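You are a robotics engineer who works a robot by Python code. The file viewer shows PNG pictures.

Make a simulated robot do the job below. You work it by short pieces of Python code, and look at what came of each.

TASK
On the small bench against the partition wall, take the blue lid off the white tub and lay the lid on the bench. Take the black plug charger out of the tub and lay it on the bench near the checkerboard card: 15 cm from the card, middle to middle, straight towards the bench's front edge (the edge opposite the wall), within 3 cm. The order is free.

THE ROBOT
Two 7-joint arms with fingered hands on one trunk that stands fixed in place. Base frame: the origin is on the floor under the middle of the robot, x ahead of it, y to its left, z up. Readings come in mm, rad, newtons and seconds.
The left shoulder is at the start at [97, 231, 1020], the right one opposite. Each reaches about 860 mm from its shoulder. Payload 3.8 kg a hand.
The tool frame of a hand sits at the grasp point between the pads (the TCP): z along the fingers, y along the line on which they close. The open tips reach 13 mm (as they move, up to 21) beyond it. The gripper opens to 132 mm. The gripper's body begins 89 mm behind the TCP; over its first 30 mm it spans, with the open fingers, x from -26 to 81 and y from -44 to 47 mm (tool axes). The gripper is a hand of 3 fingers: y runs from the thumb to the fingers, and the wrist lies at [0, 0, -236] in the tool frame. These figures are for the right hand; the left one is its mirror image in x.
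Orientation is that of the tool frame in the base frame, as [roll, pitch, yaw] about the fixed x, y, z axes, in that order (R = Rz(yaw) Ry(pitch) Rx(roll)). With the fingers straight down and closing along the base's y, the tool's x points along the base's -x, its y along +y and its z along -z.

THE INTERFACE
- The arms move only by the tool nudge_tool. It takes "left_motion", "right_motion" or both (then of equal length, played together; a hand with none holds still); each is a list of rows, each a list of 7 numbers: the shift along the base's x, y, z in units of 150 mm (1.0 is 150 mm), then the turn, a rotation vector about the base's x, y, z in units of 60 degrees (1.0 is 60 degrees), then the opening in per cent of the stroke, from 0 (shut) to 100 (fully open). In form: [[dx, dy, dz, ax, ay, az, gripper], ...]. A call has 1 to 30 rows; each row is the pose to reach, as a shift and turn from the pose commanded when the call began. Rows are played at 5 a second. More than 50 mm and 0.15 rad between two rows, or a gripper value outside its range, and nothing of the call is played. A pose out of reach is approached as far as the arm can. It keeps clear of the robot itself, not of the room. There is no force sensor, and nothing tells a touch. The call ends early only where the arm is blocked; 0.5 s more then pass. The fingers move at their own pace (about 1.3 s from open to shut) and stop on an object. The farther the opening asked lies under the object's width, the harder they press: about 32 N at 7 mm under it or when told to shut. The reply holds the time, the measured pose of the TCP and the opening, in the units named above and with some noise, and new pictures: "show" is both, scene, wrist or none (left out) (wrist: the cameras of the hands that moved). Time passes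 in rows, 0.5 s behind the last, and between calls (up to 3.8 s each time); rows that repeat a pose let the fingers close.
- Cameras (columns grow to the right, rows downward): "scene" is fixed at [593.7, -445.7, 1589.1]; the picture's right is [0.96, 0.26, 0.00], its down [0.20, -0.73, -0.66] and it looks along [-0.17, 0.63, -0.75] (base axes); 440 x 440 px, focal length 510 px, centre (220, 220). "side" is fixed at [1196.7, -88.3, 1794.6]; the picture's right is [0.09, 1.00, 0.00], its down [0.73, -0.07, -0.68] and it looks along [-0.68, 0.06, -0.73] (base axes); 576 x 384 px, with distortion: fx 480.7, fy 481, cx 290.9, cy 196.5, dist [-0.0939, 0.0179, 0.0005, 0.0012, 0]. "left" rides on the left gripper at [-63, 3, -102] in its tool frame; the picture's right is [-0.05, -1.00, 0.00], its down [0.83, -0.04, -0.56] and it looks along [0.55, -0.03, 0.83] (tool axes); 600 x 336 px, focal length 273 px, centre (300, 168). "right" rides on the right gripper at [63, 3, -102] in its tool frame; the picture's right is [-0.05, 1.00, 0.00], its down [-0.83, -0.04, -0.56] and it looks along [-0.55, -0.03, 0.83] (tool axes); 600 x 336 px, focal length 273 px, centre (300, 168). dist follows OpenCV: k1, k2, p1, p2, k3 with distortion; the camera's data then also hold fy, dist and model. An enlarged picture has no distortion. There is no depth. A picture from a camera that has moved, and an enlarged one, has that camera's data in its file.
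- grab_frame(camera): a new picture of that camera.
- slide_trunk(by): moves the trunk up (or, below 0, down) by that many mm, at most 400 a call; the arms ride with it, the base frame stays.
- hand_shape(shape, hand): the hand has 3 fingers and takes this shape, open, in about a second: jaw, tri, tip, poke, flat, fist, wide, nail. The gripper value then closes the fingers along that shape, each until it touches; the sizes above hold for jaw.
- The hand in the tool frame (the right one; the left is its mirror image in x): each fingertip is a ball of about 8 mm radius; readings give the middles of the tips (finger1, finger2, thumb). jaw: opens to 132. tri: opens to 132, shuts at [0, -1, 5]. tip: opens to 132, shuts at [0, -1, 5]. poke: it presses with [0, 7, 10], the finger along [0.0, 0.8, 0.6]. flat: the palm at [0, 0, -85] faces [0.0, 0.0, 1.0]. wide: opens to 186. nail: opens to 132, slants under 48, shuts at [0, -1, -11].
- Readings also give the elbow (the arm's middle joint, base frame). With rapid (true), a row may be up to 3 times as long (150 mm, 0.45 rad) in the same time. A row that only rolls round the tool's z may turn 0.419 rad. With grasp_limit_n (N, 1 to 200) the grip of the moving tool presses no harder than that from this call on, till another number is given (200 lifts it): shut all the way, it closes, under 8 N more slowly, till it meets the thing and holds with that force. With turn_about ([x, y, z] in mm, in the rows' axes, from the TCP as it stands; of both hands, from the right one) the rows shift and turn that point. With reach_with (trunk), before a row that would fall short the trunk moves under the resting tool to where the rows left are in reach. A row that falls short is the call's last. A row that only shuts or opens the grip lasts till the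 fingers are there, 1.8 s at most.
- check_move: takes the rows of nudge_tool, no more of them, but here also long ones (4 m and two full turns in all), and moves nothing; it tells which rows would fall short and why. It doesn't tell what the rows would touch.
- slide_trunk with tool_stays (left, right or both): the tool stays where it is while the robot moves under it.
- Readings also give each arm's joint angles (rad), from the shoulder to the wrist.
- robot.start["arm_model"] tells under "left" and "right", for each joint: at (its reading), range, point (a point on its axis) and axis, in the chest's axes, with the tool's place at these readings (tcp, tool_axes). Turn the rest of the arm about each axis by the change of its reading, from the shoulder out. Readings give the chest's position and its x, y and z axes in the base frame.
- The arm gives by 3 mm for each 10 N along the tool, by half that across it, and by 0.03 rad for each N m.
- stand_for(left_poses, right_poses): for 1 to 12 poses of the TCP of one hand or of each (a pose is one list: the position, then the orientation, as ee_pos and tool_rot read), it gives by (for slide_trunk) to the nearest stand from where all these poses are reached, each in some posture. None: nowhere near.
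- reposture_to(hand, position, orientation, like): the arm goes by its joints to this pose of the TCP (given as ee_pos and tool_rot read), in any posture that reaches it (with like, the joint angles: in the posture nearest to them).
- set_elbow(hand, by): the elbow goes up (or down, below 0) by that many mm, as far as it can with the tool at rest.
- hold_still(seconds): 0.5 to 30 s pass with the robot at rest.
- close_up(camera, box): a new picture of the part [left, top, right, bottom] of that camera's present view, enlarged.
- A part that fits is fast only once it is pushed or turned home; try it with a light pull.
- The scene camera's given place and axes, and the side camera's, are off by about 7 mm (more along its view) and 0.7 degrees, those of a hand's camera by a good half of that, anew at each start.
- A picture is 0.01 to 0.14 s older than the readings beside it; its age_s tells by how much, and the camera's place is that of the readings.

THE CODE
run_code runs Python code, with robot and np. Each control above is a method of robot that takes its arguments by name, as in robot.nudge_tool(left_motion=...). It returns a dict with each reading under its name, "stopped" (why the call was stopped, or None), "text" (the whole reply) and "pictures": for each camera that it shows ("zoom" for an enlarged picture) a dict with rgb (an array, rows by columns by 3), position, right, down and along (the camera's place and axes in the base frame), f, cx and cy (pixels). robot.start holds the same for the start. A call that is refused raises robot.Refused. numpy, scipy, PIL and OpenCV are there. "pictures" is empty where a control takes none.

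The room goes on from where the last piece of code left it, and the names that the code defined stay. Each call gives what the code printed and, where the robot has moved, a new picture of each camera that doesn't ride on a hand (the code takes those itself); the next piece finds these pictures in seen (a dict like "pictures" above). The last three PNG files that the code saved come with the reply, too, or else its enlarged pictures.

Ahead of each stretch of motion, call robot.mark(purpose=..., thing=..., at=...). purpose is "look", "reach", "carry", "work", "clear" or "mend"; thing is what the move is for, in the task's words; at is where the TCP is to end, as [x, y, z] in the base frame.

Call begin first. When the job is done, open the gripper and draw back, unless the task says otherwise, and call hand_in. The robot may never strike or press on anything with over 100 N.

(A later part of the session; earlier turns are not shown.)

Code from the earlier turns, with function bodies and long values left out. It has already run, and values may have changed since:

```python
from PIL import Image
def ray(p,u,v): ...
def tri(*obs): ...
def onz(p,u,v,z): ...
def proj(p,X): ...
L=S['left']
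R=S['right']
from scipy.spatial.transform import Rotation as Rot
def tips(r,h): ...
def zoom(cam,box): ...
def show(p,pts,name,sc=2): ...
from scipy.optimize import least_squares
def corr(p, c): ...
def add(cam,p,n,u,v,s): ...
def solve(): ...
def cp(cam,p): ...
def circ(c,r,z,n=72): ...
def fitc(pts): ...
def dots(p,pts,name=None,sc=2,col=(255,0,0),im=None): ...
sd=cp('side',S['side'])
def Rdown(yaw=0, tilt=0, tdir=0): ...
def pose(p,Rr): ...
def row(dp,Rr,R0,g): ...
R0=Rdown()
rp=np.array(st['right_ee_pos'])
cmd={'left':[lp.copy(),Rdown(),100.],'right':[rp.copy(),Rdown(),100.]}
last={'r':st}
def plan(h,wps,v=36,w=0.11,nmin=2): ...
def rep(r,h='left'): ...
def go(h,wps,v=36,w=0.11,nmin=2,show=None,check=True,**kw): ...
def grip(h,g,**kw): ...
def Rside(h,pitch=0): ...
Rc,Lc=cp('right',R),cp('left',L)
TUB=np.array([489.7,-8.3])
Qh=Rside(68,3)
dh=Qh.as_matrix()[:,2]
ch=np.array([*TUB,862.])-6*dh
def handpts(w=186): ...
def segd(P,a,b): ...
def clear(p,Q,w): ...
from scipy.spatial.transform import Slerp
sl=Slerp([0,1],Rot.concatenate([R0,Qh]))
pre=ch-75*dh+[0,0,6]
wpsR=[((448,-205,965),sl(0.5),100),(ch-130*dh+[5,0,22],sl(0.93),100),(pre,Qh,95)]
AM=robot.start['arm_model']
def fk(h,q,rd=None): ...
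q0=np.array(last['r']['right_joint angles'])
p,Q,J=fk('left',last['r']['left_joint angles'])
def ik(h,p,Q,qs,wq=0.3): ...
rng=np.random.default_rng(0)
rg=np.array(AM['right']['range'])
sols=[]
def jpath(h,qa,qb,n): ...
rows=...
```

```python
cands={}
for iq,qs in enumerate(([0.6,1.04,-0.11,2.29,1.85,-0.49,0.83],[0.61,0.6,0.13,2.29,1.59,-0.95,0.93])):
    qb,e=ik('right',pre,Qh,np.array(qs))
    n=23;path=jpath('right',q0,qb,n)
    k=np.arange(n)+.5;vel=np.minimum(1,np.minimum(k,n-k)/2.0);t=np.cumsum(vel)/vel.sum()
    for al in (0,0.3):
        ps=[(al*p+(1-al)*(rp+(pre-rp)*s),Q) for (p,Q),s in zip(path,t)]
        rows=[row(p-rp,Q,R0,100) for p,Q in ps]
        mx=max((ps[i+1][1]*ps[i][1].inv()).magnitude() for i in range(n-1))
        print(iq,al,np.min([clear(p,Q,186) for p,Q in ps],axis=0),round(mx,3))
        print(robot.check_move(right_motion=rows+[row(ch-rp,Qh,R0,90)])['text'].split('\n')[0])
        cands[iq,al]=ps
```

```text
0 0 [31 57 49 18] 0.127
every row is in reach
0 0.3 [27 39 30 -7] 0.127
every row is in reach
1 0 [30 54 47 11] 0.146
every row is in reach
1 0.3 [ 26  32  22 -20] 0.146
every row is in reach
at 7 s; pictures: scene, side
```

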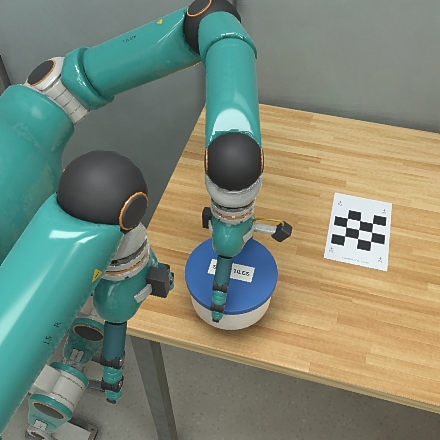

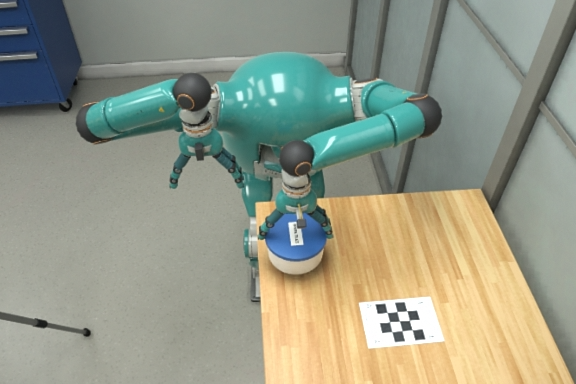

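```python
qb,e=ik('right',pre,Qh,np.array([0.6,1.04,-0.11,2.29,1.85,-0.49,0.83]))
n=22;path=jpath('right',q0,qb,n)
k=np.arange(n)+.5;vel=np.minimum(1,np.minimum(k,n-k)/2.0);t=np.cumsum(vel)/vel.sum()
ps=[(rp+(pre-rp)*np.array([s,s**1.6,s]),Q) for (p,Q),s in zip(path,t)]
ps[-1]=(pre,Qh)
rowsR=[[float(x) for x in row(p-rp,Q,R0,100-8*s)] for (p,Q),s in zip(ps,t)]
cl=np.min([clear(p,Q,186) for p,Q in ps],axis=0);print(cl)
txt=robot.check_move(right_motion=rowsR+[row(ch-rp,Qh,R0,90)])['text'];print(txt)
assert 'every row' in txt and cl.min()>20
robot.mark(purpose='mend',thing='white tub, which rose with its lid',at=[490,-9,900])
r=go('left',[((490.0,-9.0,899.7),None,None)],v=9)
robot.mark(purpose='reach',thing='white tub',at=[float(x) for x in ch.round()])
r=robot.hand_shape(shape='wide',hand='right');rep(r,'right')
r=robot.nudge_tool(right_motion=rowsR,show='wrist');last['r']=r;cmd['right']=[pre.copy(),Qh,92.];rep(r,'right');rep(r,'left');print(r['right_elbow'],r['chest position'])
print(pre,Qh.as_euler('xyz'))
pr=cp('right',r['pictures']['right'])
pp=np.vstack([circ(TUB,63.5,831,120),circ(TUB,72.5,904.5,120),circ(TUB,72.5,894.5,120)])
dots(pr,pp,'a.png')
```

```text
[31 59 54 38]
every row is in reach
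right fingertips at the last pose, as now bent (base frame): [[558.0, -37.0, 874.0], [558.0, -38.0, 850.0], [419.0, 18.0, 863.0]]
t 8.0 stopped None pos [490.6, -10.6, 901.0] rot [-3.14, 0.002, -3.141] w 143.2 tips [[-12.1, 79.2, 2.4], [12.5, 78.7, 1.8], [0.2, -80.5, 0.0]] q [2.574, 0.766, -1.644, 1.602, -1.093, 1.442, -0.265]
t 8.9 stopped None pos [424.5, -202.0, 1043.5] rot [-3.141, 0.0, 3.141] w 185.9 tips [[12.5, 102.2, -12.0], [-11.7, 102.3, -11.9], [0.2, -101.9, -15.4]] q [2.424, 1.342, -1.058, 1.852, 2.129, -2.009, -0.339]
t 13.8 stopped None pos [459.1, -85.7, 872.0] rot [-3.115, -1.518, 1.162] w 169.5 tips [[13.0, 93.6, -8.4], [-11.9, 94.2, -7.6], [0.0, -95.8, -10.2]] q [0.745, 1.393, -0.428, 2.295, 2.787, -0.187, 0.002]
t 13.8 stopped None pos [490.5, -10.6, 900.9] rot [-3.14, 0.0, -3.141] w 143.2 tips [[-12.1, 79.2, 2.4], [12.5, 78.7, 1.8], [0.2, -80.5, 0.0]] q [2.574, 0.766, -1.644, 1.6, -1.091, 1.443, -0.267]
[185.9, -537.9, 910.6] [54.4, 0.4, 1002.2]
[459.39845014 -83.29896769 871.92519672] [ 3.14159265 -1.51843645  1.18682389]
at 14 s; pictures: scene, side, a.png
```

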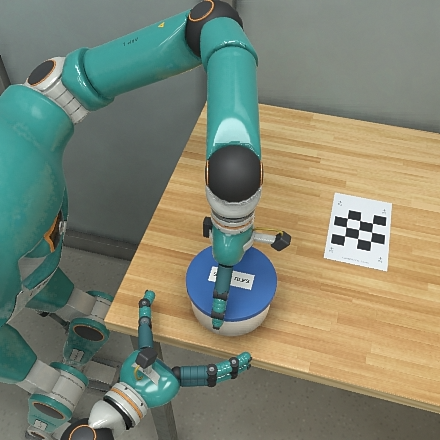

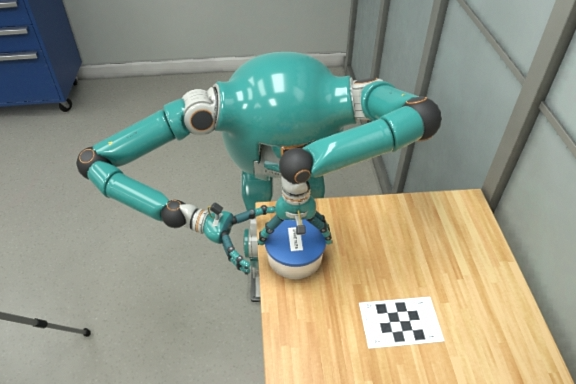

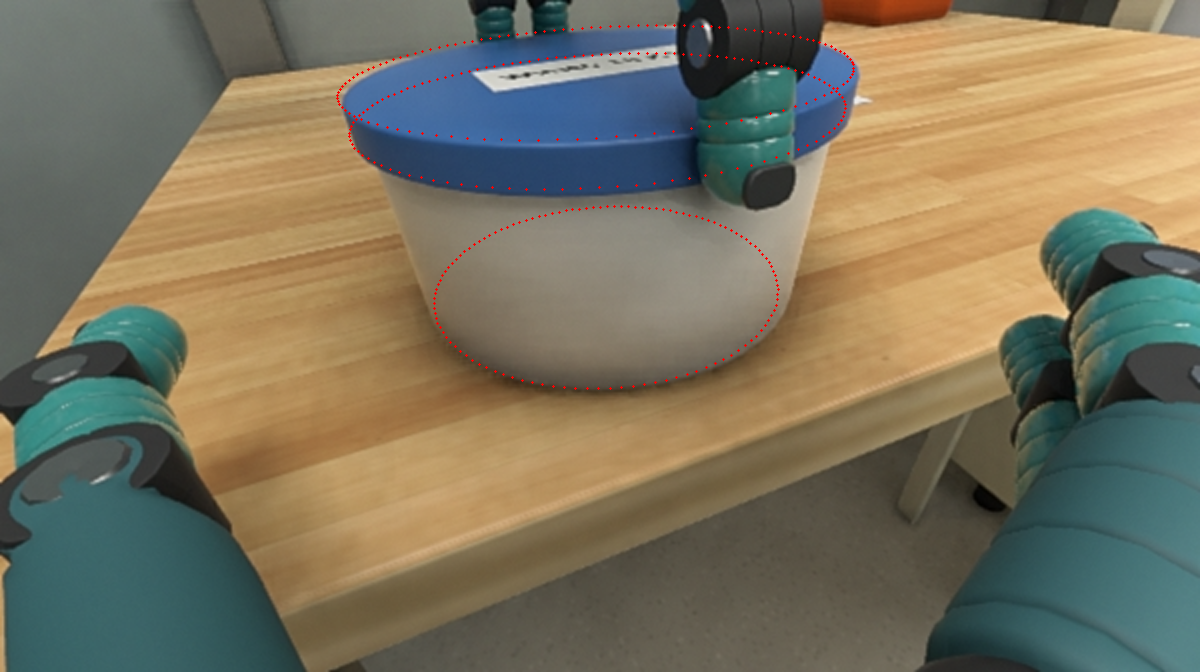

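```python
print([onz(pr,u/2,v/2,831).round(1) for u,v in ((290,606),(650,474),(1000,347))])
TUB=np.array([490.8,-10.0])
ch=np.array([*TUB,862.])-6*dh;ch[2]=862
print(ch,clear(ch,Qh,160))
r=go('right',[(ch,None,85)],v=20)
print(tips(r,'right').round(1))
r=grip('right',62,grasp_limit_n=30,show='wrist')
print(tips(r,'right').round(1));rep(r,'left')
Image.fromarray(r['pictures']['right']['rgb']).resize((1200,672),Image.LANCZOS).save('a.png')
G1=zoom('side',[225,190,345,290]);G2=zoom('scene',[140,225,300,385])
show(G1,[],'b.png');show(G2,[],'c.png')
```

```text
[array([383.3, -99.8, 831. ]), array([ 463.8, -100. ,  831. ]), array([ 579.3, -100.9,  831. ])]
[488.55544075 -15.55547909 862.        ] [8, 10, 13, 7]
t 15.4 stopped None pos [488.0, -16.8, 864.8] rot [-3.128, -1.519, 1.175] w 156.4 tips [[12.0, 86.1, -2.7], [-12.3, 87.0, -1.9], [0.0, -87.5, -4.5]] q [1.164, 1.279, -0.846, 2.234, 2.506, 0.003, 0.272]
[[567.1 -50.8 876.9]
 [567.8 -51.6 852.6]
 [405.1  11.7 865.1]]
t 16.7 stopped None pos [488.6, -16.7, 863.3] rot [-3.127, -1.517, 1.173] w 128.4 tips [[11.7, 73.0, 5.7], [-11.9, 71.7, 4.8], [-0.5, -74.1, 3.9]] q [1.166, 1.281, -0.848, 2.236, 2.508, 0.005, 0.274]
[[558.7 -38.1 874.6]
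 [556.6 -39.7 851.1]
 [421.3  14.6 862.6]]
t 16.7 stopped None pos [490.3, -10.3, 900.9] rot [-3.141, 0.0, -3.139] w 143.1 tips [[-12.1, 79.2, 2.4], [12.5, 78.7, 1.8], [0.2, -80.5, 0.0]] q [2.578, 0.768, -1.642, 1.6, -1.089, 1.449, -0.265]
at 17 s; pictures: scene, side, a.png, b.png, c.png
```

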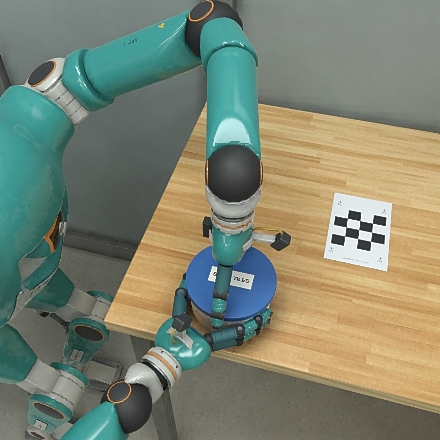

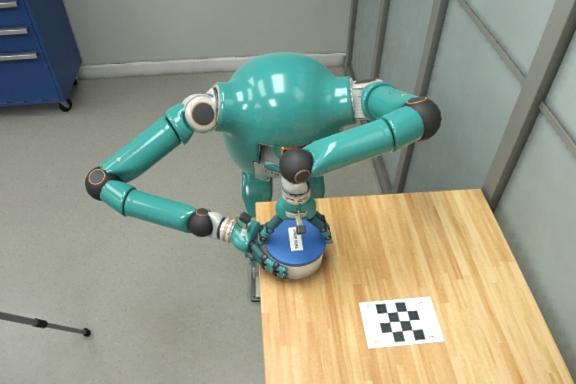

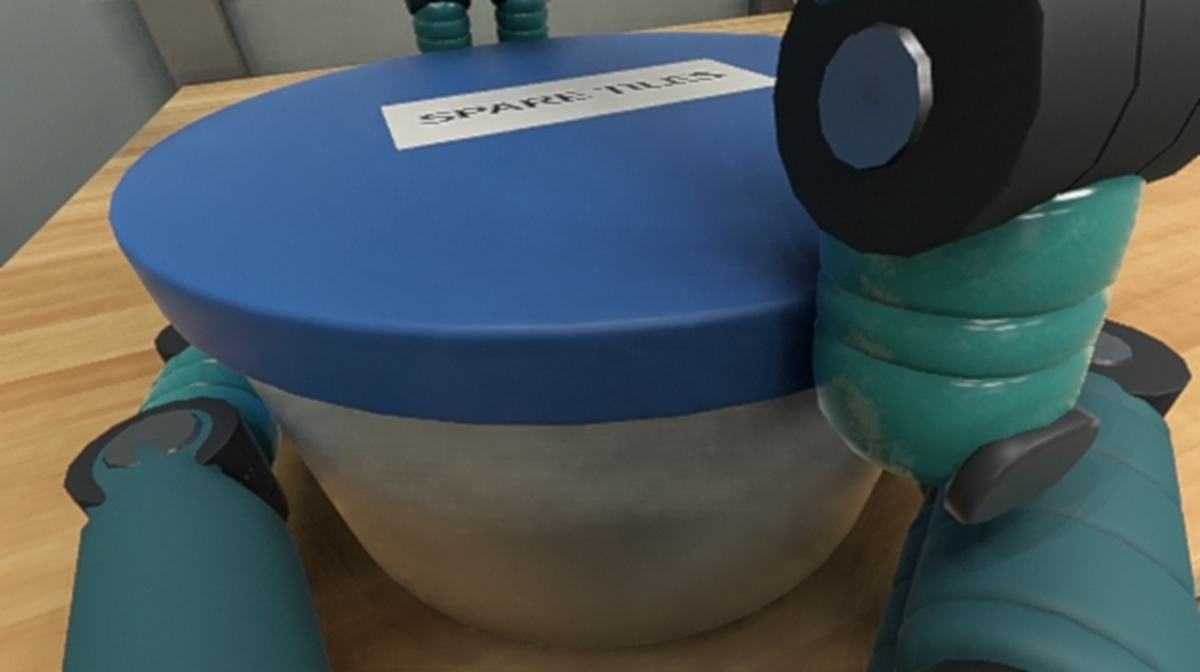

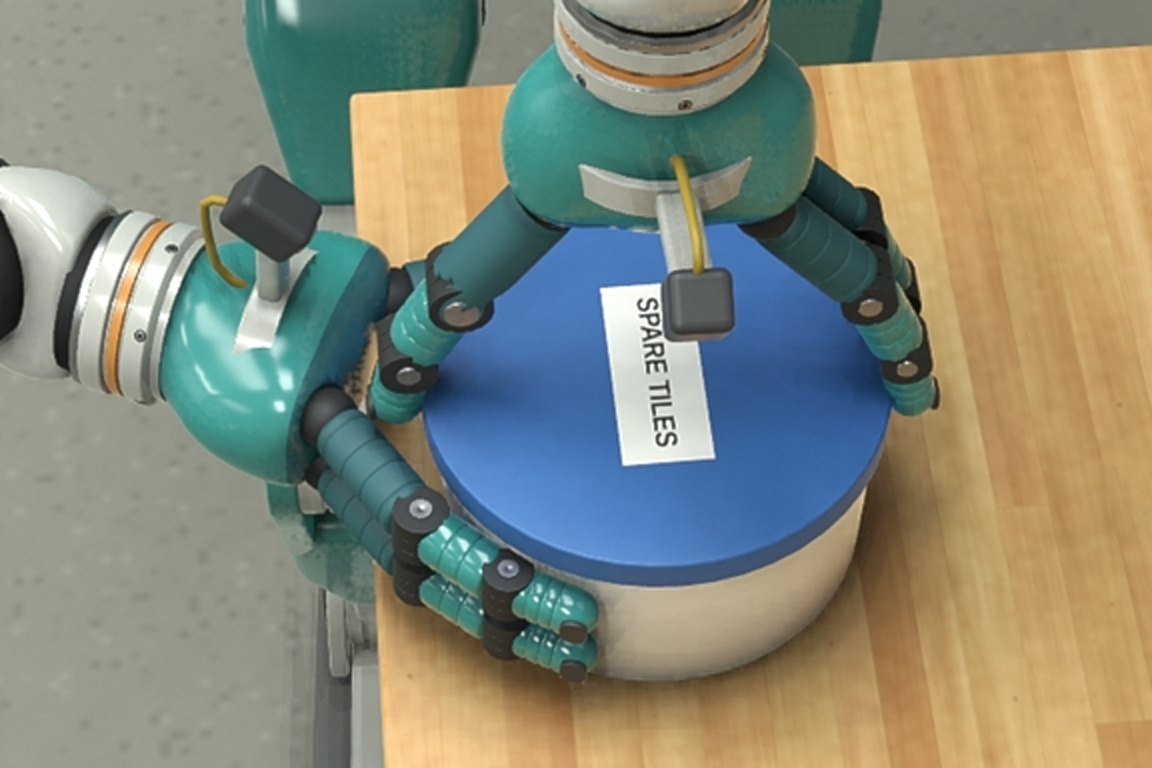

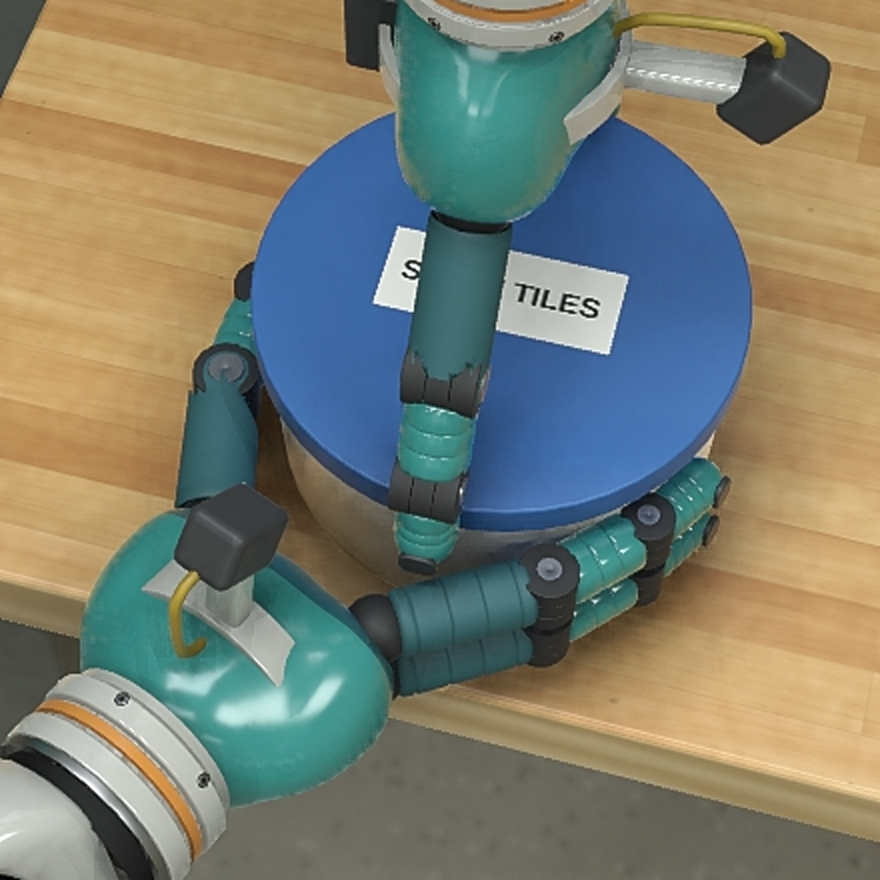

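```python
robot.mark(purpose='work',thing='blue lid: pull it off the white tub',at=[490,-9,924])
dz=[0.3,2,5,8,11,14,18,22,24]
r=robot.nudge_tool(left_motion=[[0,0,z/150,0,0,0,70] for z in dz],grasp_limit_n=30);last['r']=r
cmd['left'][0]=cmd['left'][0]+[0,0,24]
rep(r,'left');rep(r,'right')
Image.fromarray(robot.grab_frame(camera='right')['pictures']['right']['rgb']).resize((1200,672),Image.LANCZOS).save('a.png')
G1=zoom('side',[225,190,345,290])
show(G1,[],'b.png')
```

```text
t 19.0 stopped None pos [489.0, -9.6, 925.7] rot [-3.14, 0.002, -3.141] w 124.8 tips [[-12.0, 72.6, 4.9], [12.0, 72.1, 4.2], [0.1, -72.3, 4.6]] q [2.606, 0.771, -1.618, 1.571, -1.063, 1.496, -0.279]
t 19.0 stopped None pos [487.5, -17.0, 863.8] rot [3.137, -1.514, 1.192] w 127.0 tips [[12.0, 73.3, 4.3], [-11.9, 71.7, 4.8], [0.6, -73.0, 4.6]] q [1.175, 1.283, -0.853, 2.234, 2.51, 0.005, 0.274]
at 19 s; pictures: scene, side, a.png, b.png
```

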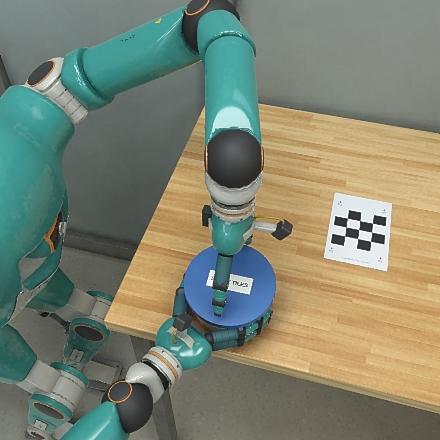

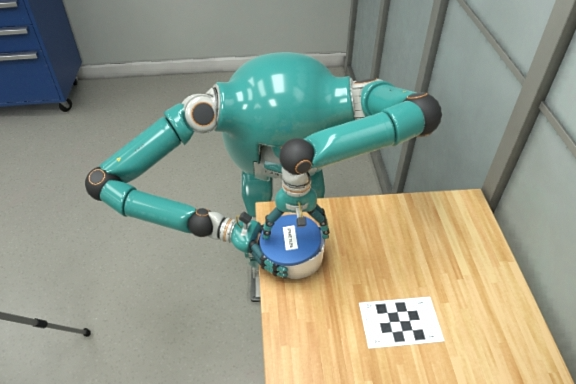

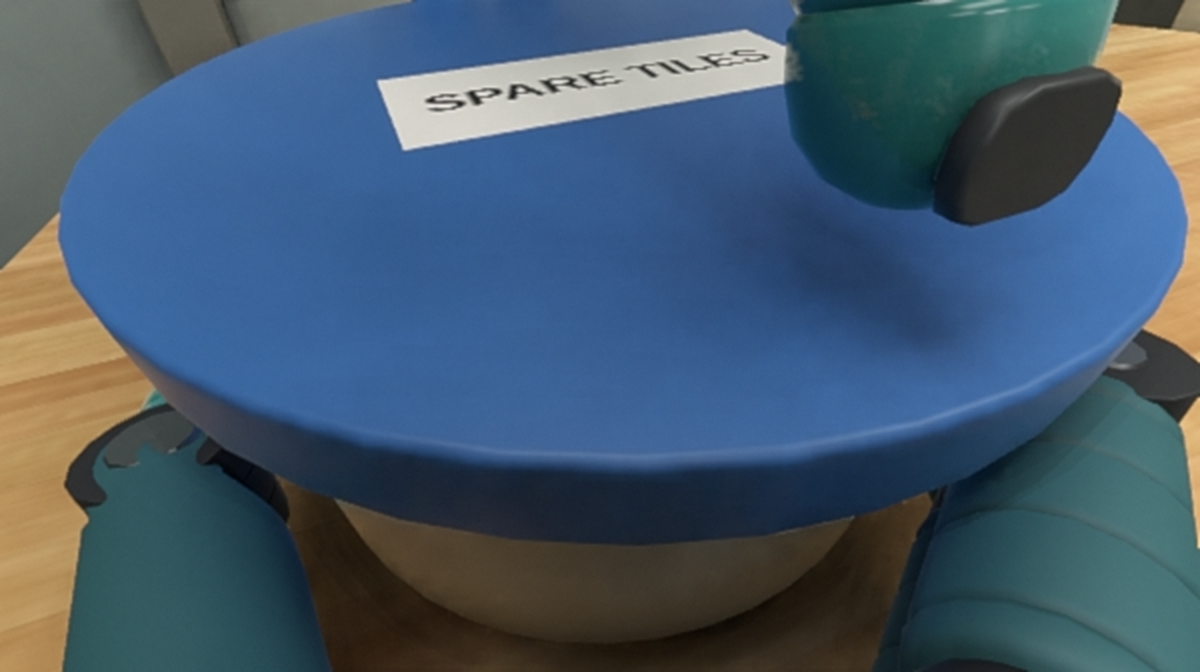

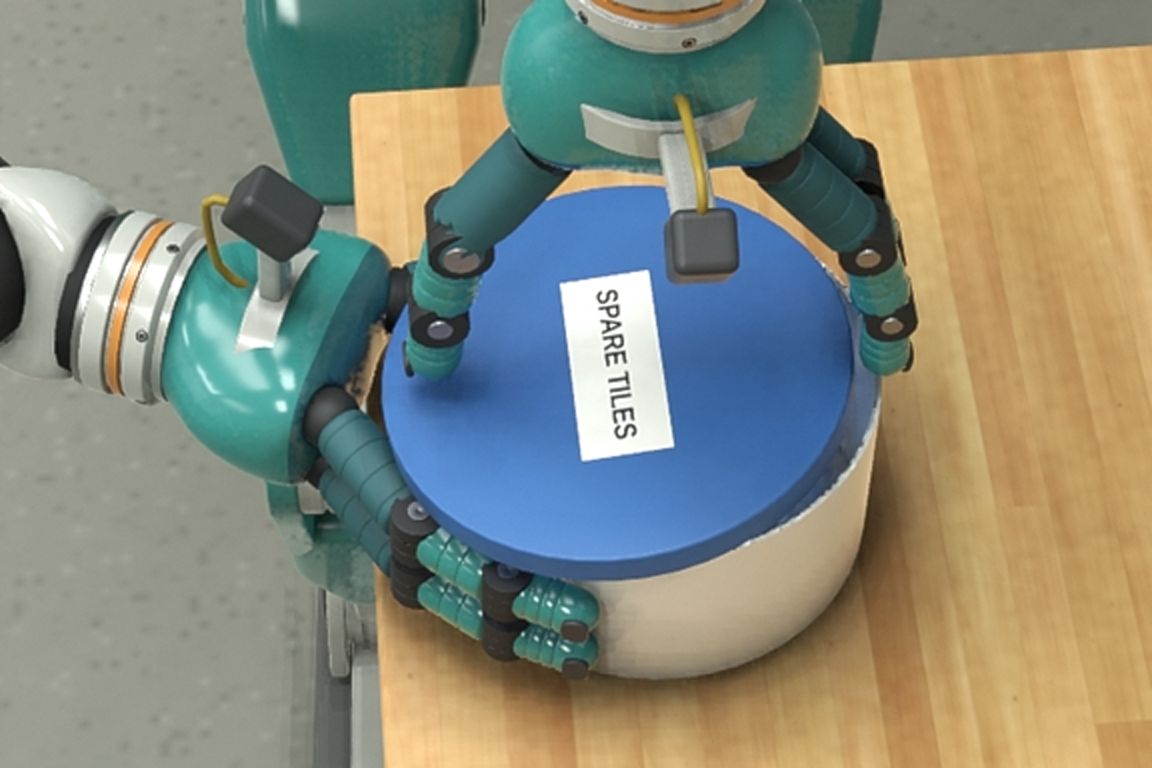

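```python
K1=zoom('scene',[165,225,295,355]);K2=zoom('side',[245,200,345,280])
K3=robot.grab_frame(camera='left')['pictures']['left'];K4=robot.grab_frame(camera='right')['pictures']['right']
show(K1,[],'a.png');show(K2,[],'b.png');show(K3,[],'c.png')
```

```text
at 19 s; pictures: a.png, b.png, c.png
```

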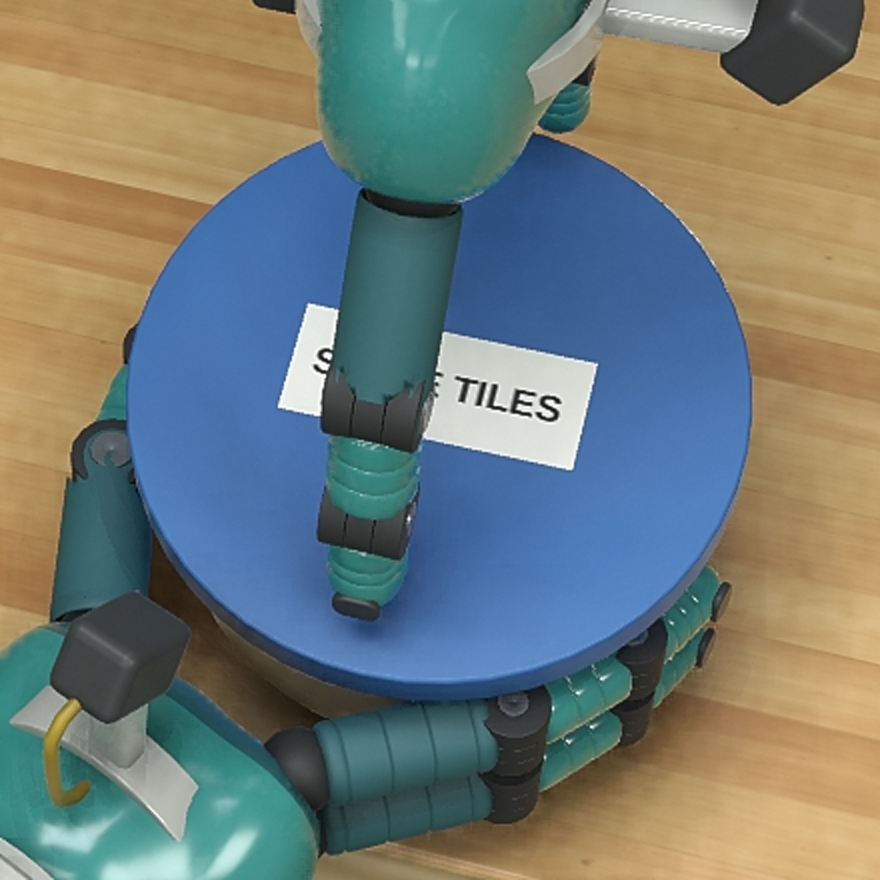

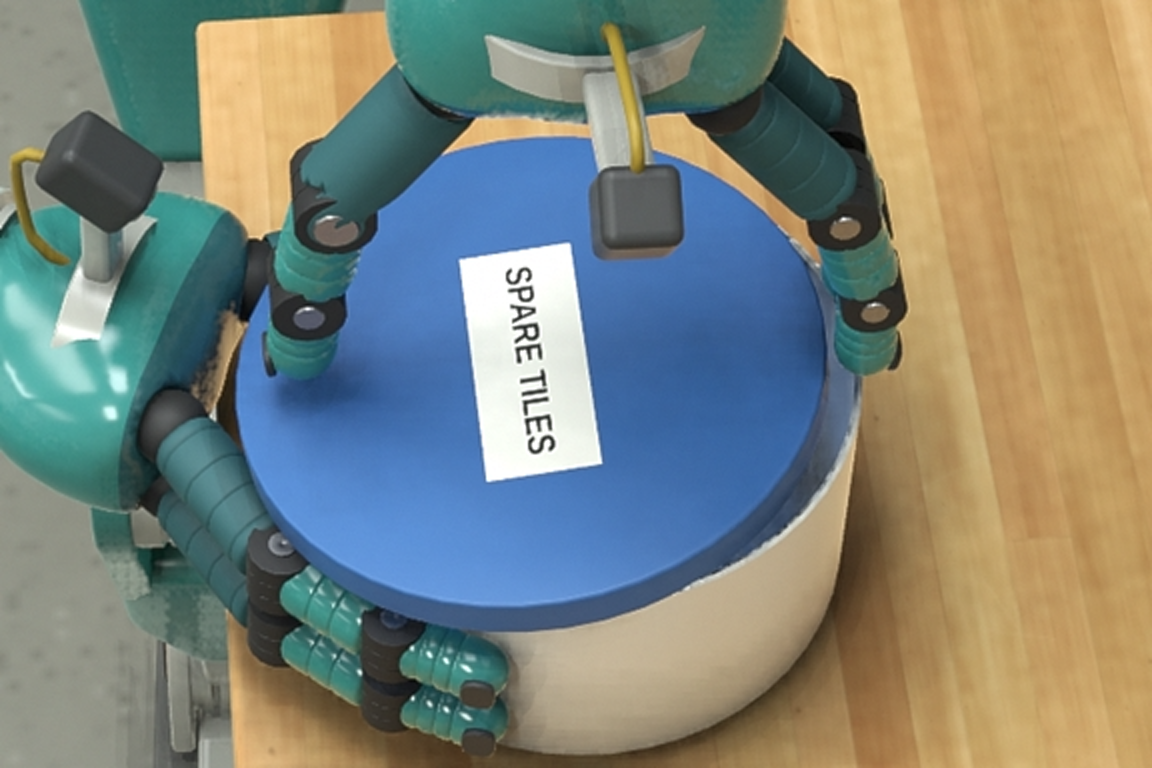

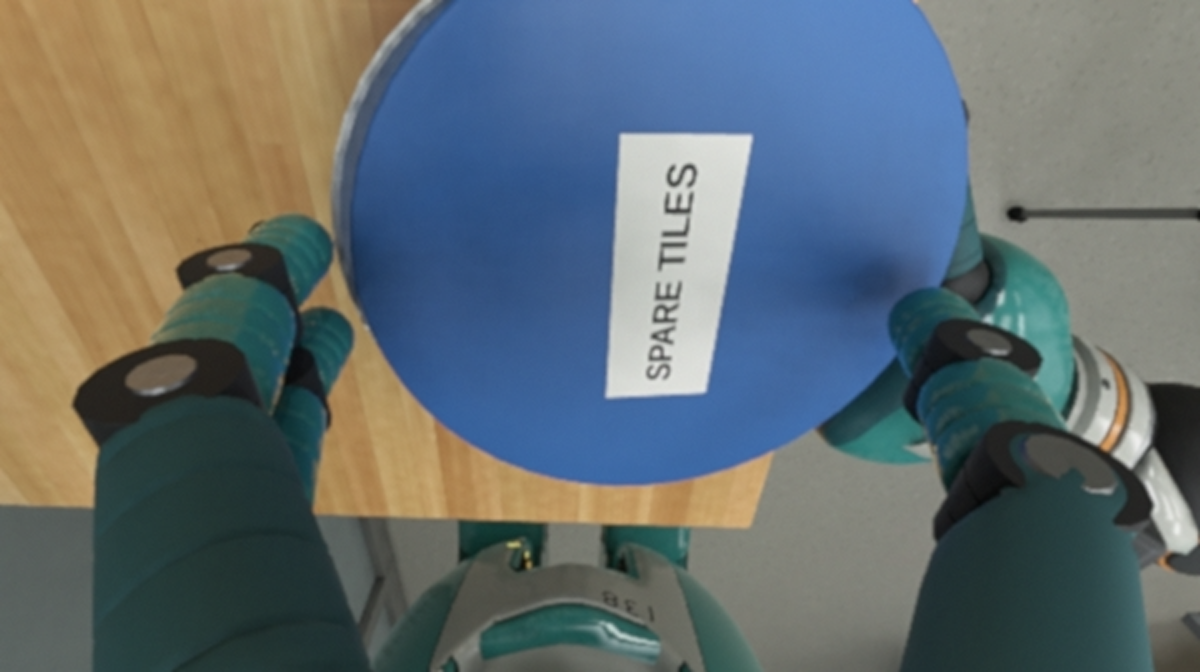

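```python
k1,k2,k3,k4=cp('scene',K1),cp('side',K2),cp('left',K3),cp('right',K4)
lab=np.array([[-35,14,0],[35,14,0],[35,-14,0],[-35,-14,0]],float)
O=[(k1,0,309,303),(k1,1,598,363),(k1,2,574,470),(k1,3,278,408),
(k2,0,570,242),(k2,1,602,463),(k2,2,486,481),(k2,3,459,259),
(k3,0,606,398),(k3,1,620,133),(k3,2,753,134),(k3,3,707,393),
(k4,0,376,80),(k4,1,747,30),(k4,3,404,150)]
def lidfit(O,x0):
    def f(x):
        X=x[:3]+Rot.from_rotvec(x[3:]).apply(lab);r=[]
        for p,i,u,v in O:
            o,d=ray(p,u/2,v/2);w=X[i]-o;r+=list(w-(w@d)*d)
        return np.array(r)
    s=least_squares(f,x0);print(np.linalg.norm(s.fun.reshape(-1,3),axis=1).round(1));return s.x
x=lidfit(O,[490,-23,908,0,0,0]);print(x[:3].round(1),np.degrees(x[3:]).round(1))
def lidpts(x,dz=0,r=72.5): return x[:3]+Rot.from_rotvec(x[3:]).apply(circ((0,0),r,dz,120))
def lidres(x,edges):
    out=[]
    n=Rot.from_rotvec(x[3:]).apply([0,0,1])
    for p,u,v in edges:
        o,d=ray(p,u/2,v/2);X=o+d*((x[:3]-o)@n)/(d@n);out.append(np.linalg.norm(X-x[:3])-72.5)
    return np.array(out)
pp=np.vstack([lidpts(x),lidpts(x,-10)]);tp=circ(TUB,70,902,120)
for p,nm in ((k2,'a.png'),(k3,'b.png'),(k4,'c.png')):
    dots(p,tp,nm,col=(0,255,0),im=dots(p,pp))
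```

```text
[0.6 0.8 0.4 0.5 0.9 0.8 0.6 0.8 0.7 0.9 0.9 0.3 2.  2.3 2.2]
[491.7 -20.8 910.6] [ 6.3 -0.4  0.8]
at 19 s; pictures: a.png, b.png, c.png
```

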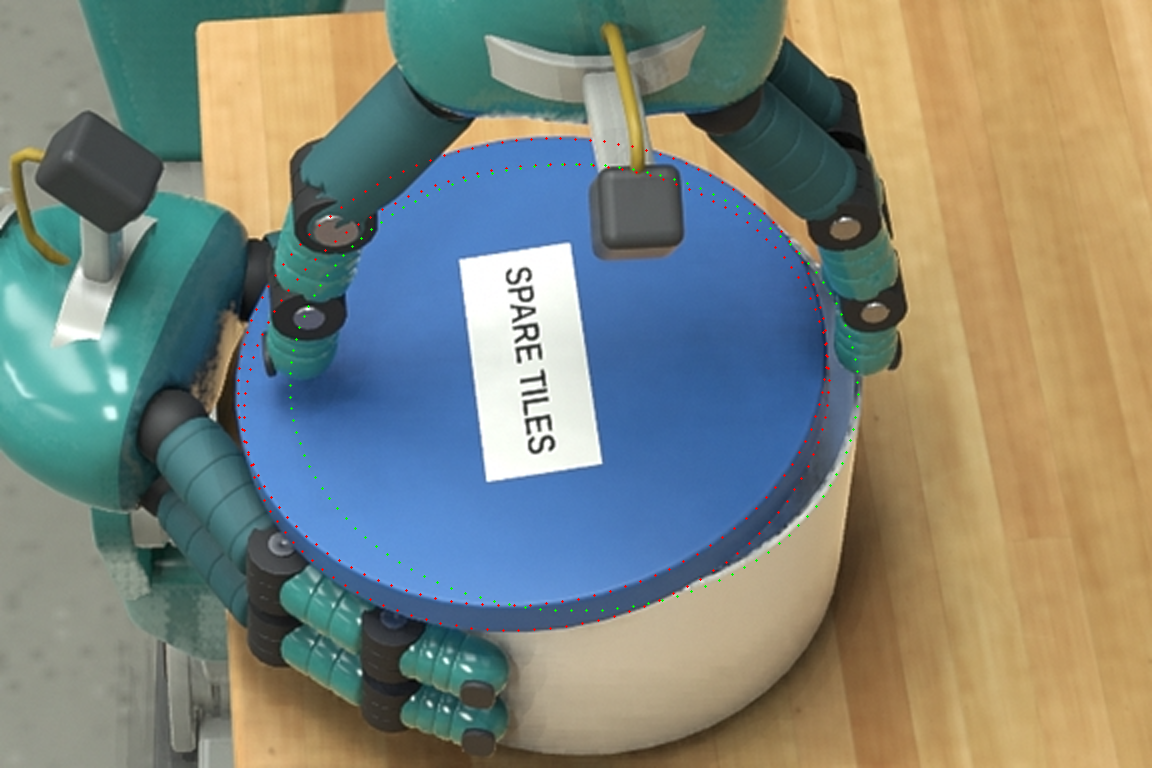

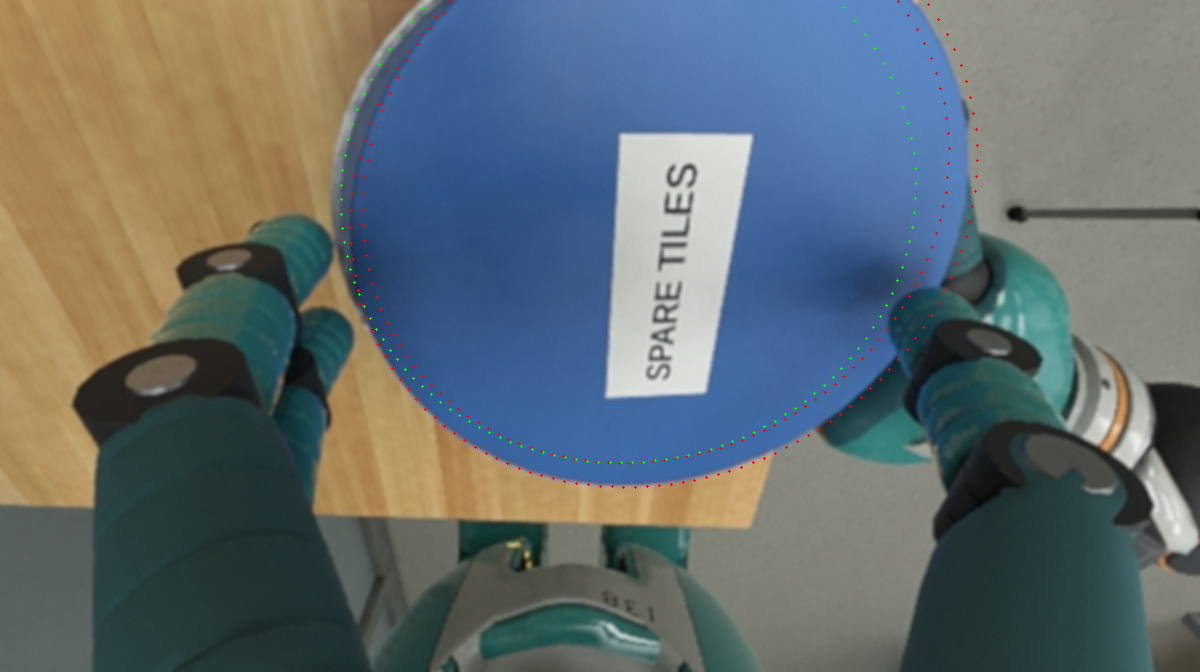

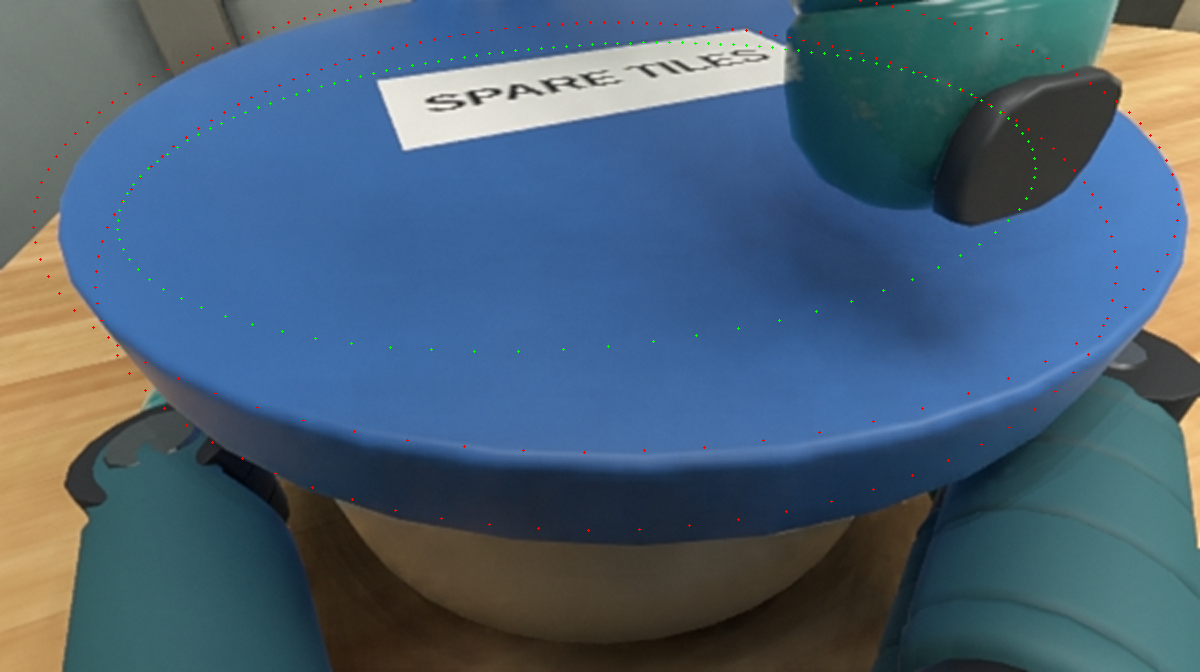

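```python
dflat=np.array([dh[0],dh[1],0]);dflat/=np.linalg.norm(dflat)
back=ch-120*dflat
d=[0,0,0,6,20,45,75,100,115,120];g=[74,82,86,86,86,86,86,86,86,86]
rows=[[*map(float,-dflat*s/150),0,0,0,gg] for s,gg in zip(d,g)]
txt=robot.check_move(right_motion=rows)['text'];print(txt);assert 'every row' in txt
robot.mark(purpose='clear',thing='white tub',at=[float(v) for v in back.round()])
r=robot.nudge_tool(right_motion=rows);last['r']=r;cmd['right']=[back.copy(),Qh,86.];rep(r,'right');rep(r,'left')
K1=zoom('scene',[165,225,295,355]);K2=zoom('side',[245,200,345,280])
K3=robot.grab_frame(camera='left')['pictures']['left'];K4=robot.grab_frame(camera='right')['pictures']['right']
k1,k2,k3,k4=cp('scene',K1),cp('side',K2),cp('left',K3),cp('right',K4)
for p,nm in ((k2,'a.png'),(k3,'b.png'),(k4,'c.png')):
    dots(p,tp,nm,col=(0,255,0),im=dots(p,pp))
```

```text
every row is in reach
right fingertips at the last pose, as now bent (base frame): [[514.0, -151.0, 874.0], [512.0, -150.0, 850.0], [379.0, -96.0, 863.0]]
t 22.7 stopped None pos [441.6, -128.6, 860.9] rot [3.139, -1.516, 1.192] w 159.3 tips [[11.9, 87.8, -4.8], [-13.1, 87.9, -3.0], [-0.2, -89.2, -5.4]] q [0.414, 1.265, -0.065, 2.272, 2.48, -0.405, 0.243]
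t 22.7 stopped None pos [488.9, -9.5, 925.2] rot [-3.141, 0.0, -3.141] w 129.4 tips [[-12.1, 73.7, 5.3], [12.1, 73.0, 5.0], [-0.3, -74.0, 3.4]] q [2.602, 0.77, -1.62, 1.573, -1.065, 1.492, -0.279]
at 23 s; pictures: scene, side, a.png, b.png, c.png
```

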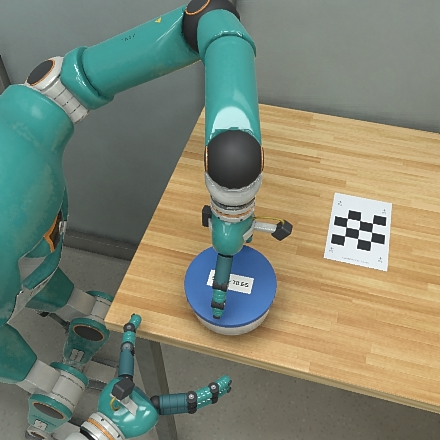

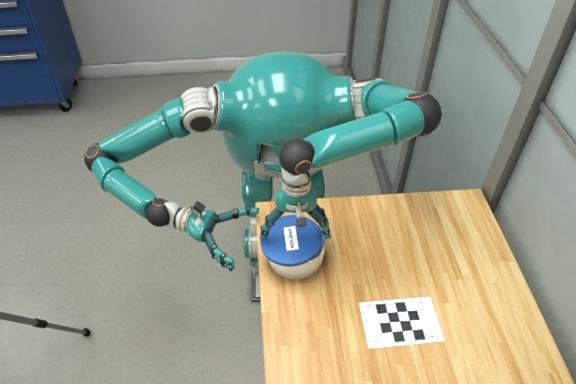

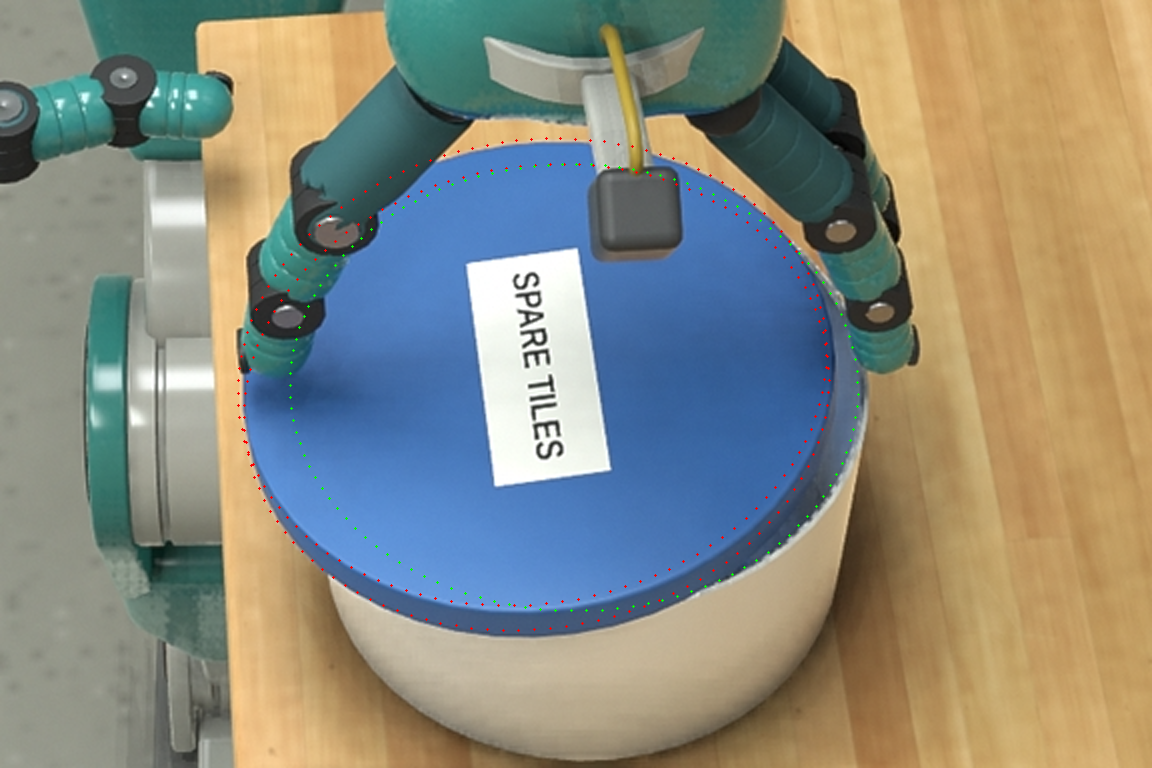

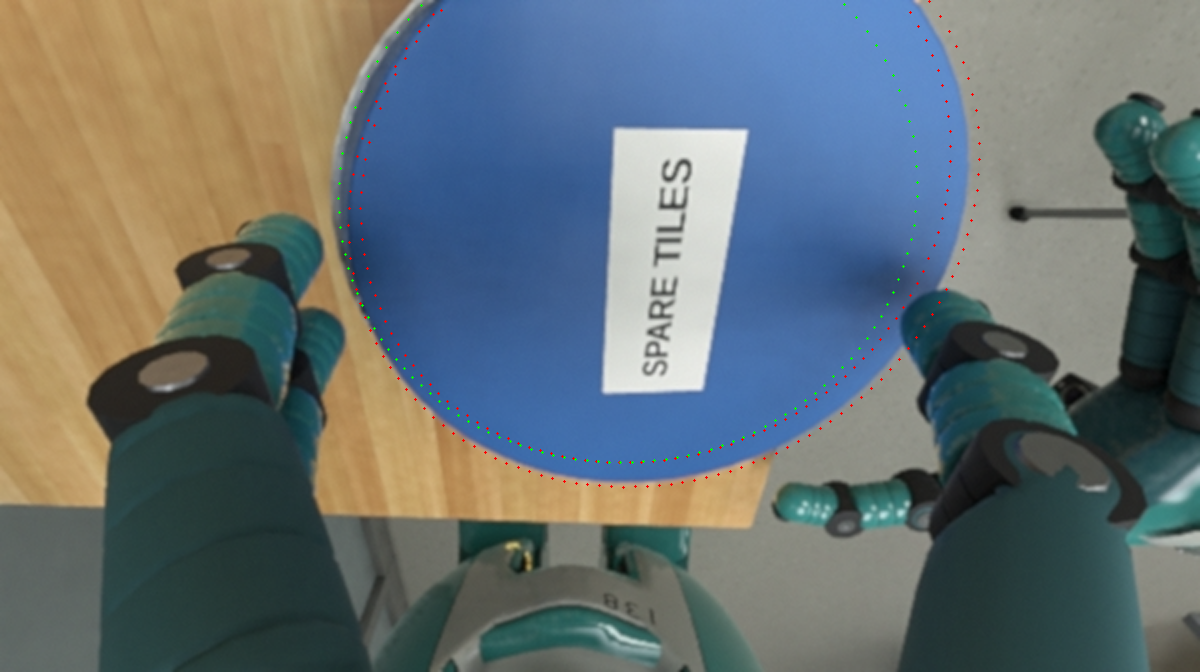

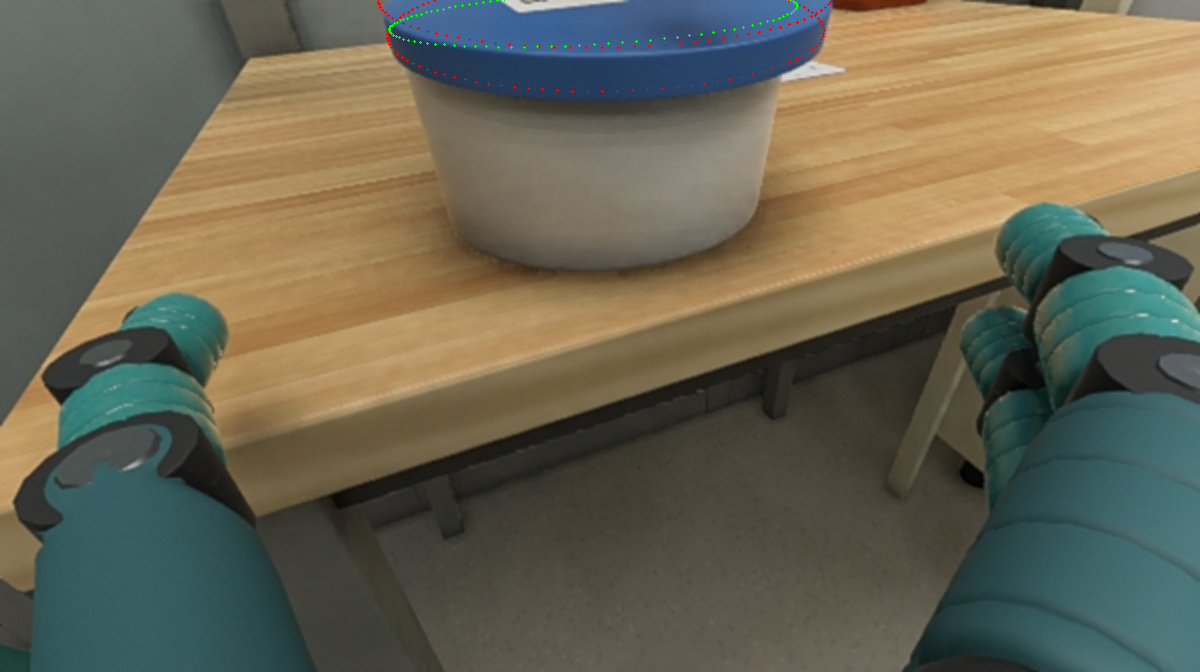

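```python
O=[(k2,0,578,248),(k2,1,611,470),(k2,2,495,487),(k2,3,466,263),(k3,0,603,393),(k3,1,614,127),(k3,2,749,129),(k3,3,704,390)]
x=lidfit(O,x);print(x[:3].round(1),np.degrees(x[3:]).round(1))
xl=np.array([492.4,-19.0,909.3]);Ql=Rot.from_euler('x',6.4,degrees=True)
Qg=Rot.from_euler('x',7.0,degrees=True)*R0
pg=xl+Ql.apply([0,0,-4.8])+[0.3,0,-1.2]
print(pg)
p0=cmd['left'][0]
seq=[(p0+[0.5,-2,0],0.0,82),(p0+[1.5,-7,0],0.2,88),(pg+[0,-1.5,16],0.6,88),(pg+[0,-1,9],0.95,88),(pg+[0,-.3,3],1,88),(pg,1,87)]
rows=[[float(v) for v in row(p-p0,Rot.from_euler('x',7.0*s,degrees=True)*R0,R0,g)] for p,s,g in seq]
robot.mark(purpose='mend',thing='blue lid, which slipped as it came loose',at=[float(v) for v in pg.round()])
r=robot.nudge_tool(left_motion=rows);last['r']=r;cmd['left']=[pg.copy(),Qg,87.];rep(r);print(tips(r,'left').round(1))
K2=zoom('side',[245,200,345,280]);K4=robot.grab_frame(camera='right')['pictures']['right']
show(K2,[],'a.png');show(K4,[],'b.png')
```

```text
[0.3 0.2 0.3 0.  0.1 0.1 0.3 0.3]
[491.8 -19.3 909.4] [4.8 0.  1.2]
[492.7        -18.46494913 903.32991399]
t 24.2 stopped None pos [493.1, -18.3, 903.9] rot [3.026, 0.0, -3.141] w 159.6 tips [[-11.7, 89.4, -4.3], [11.5, 89.0, -4.3], [0.3, -89.2, -4.9]] q [2.597, 0.654, -1.662, 1.492, -1.091, 1.552, -0.267]
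[[ 504.7   70.   918.5]
 [ 481.5   69.6  918.4]
 [ 492.9 -107.5  898.5]]
at 24 s; pictures: scene, side, a.png, b.png
```

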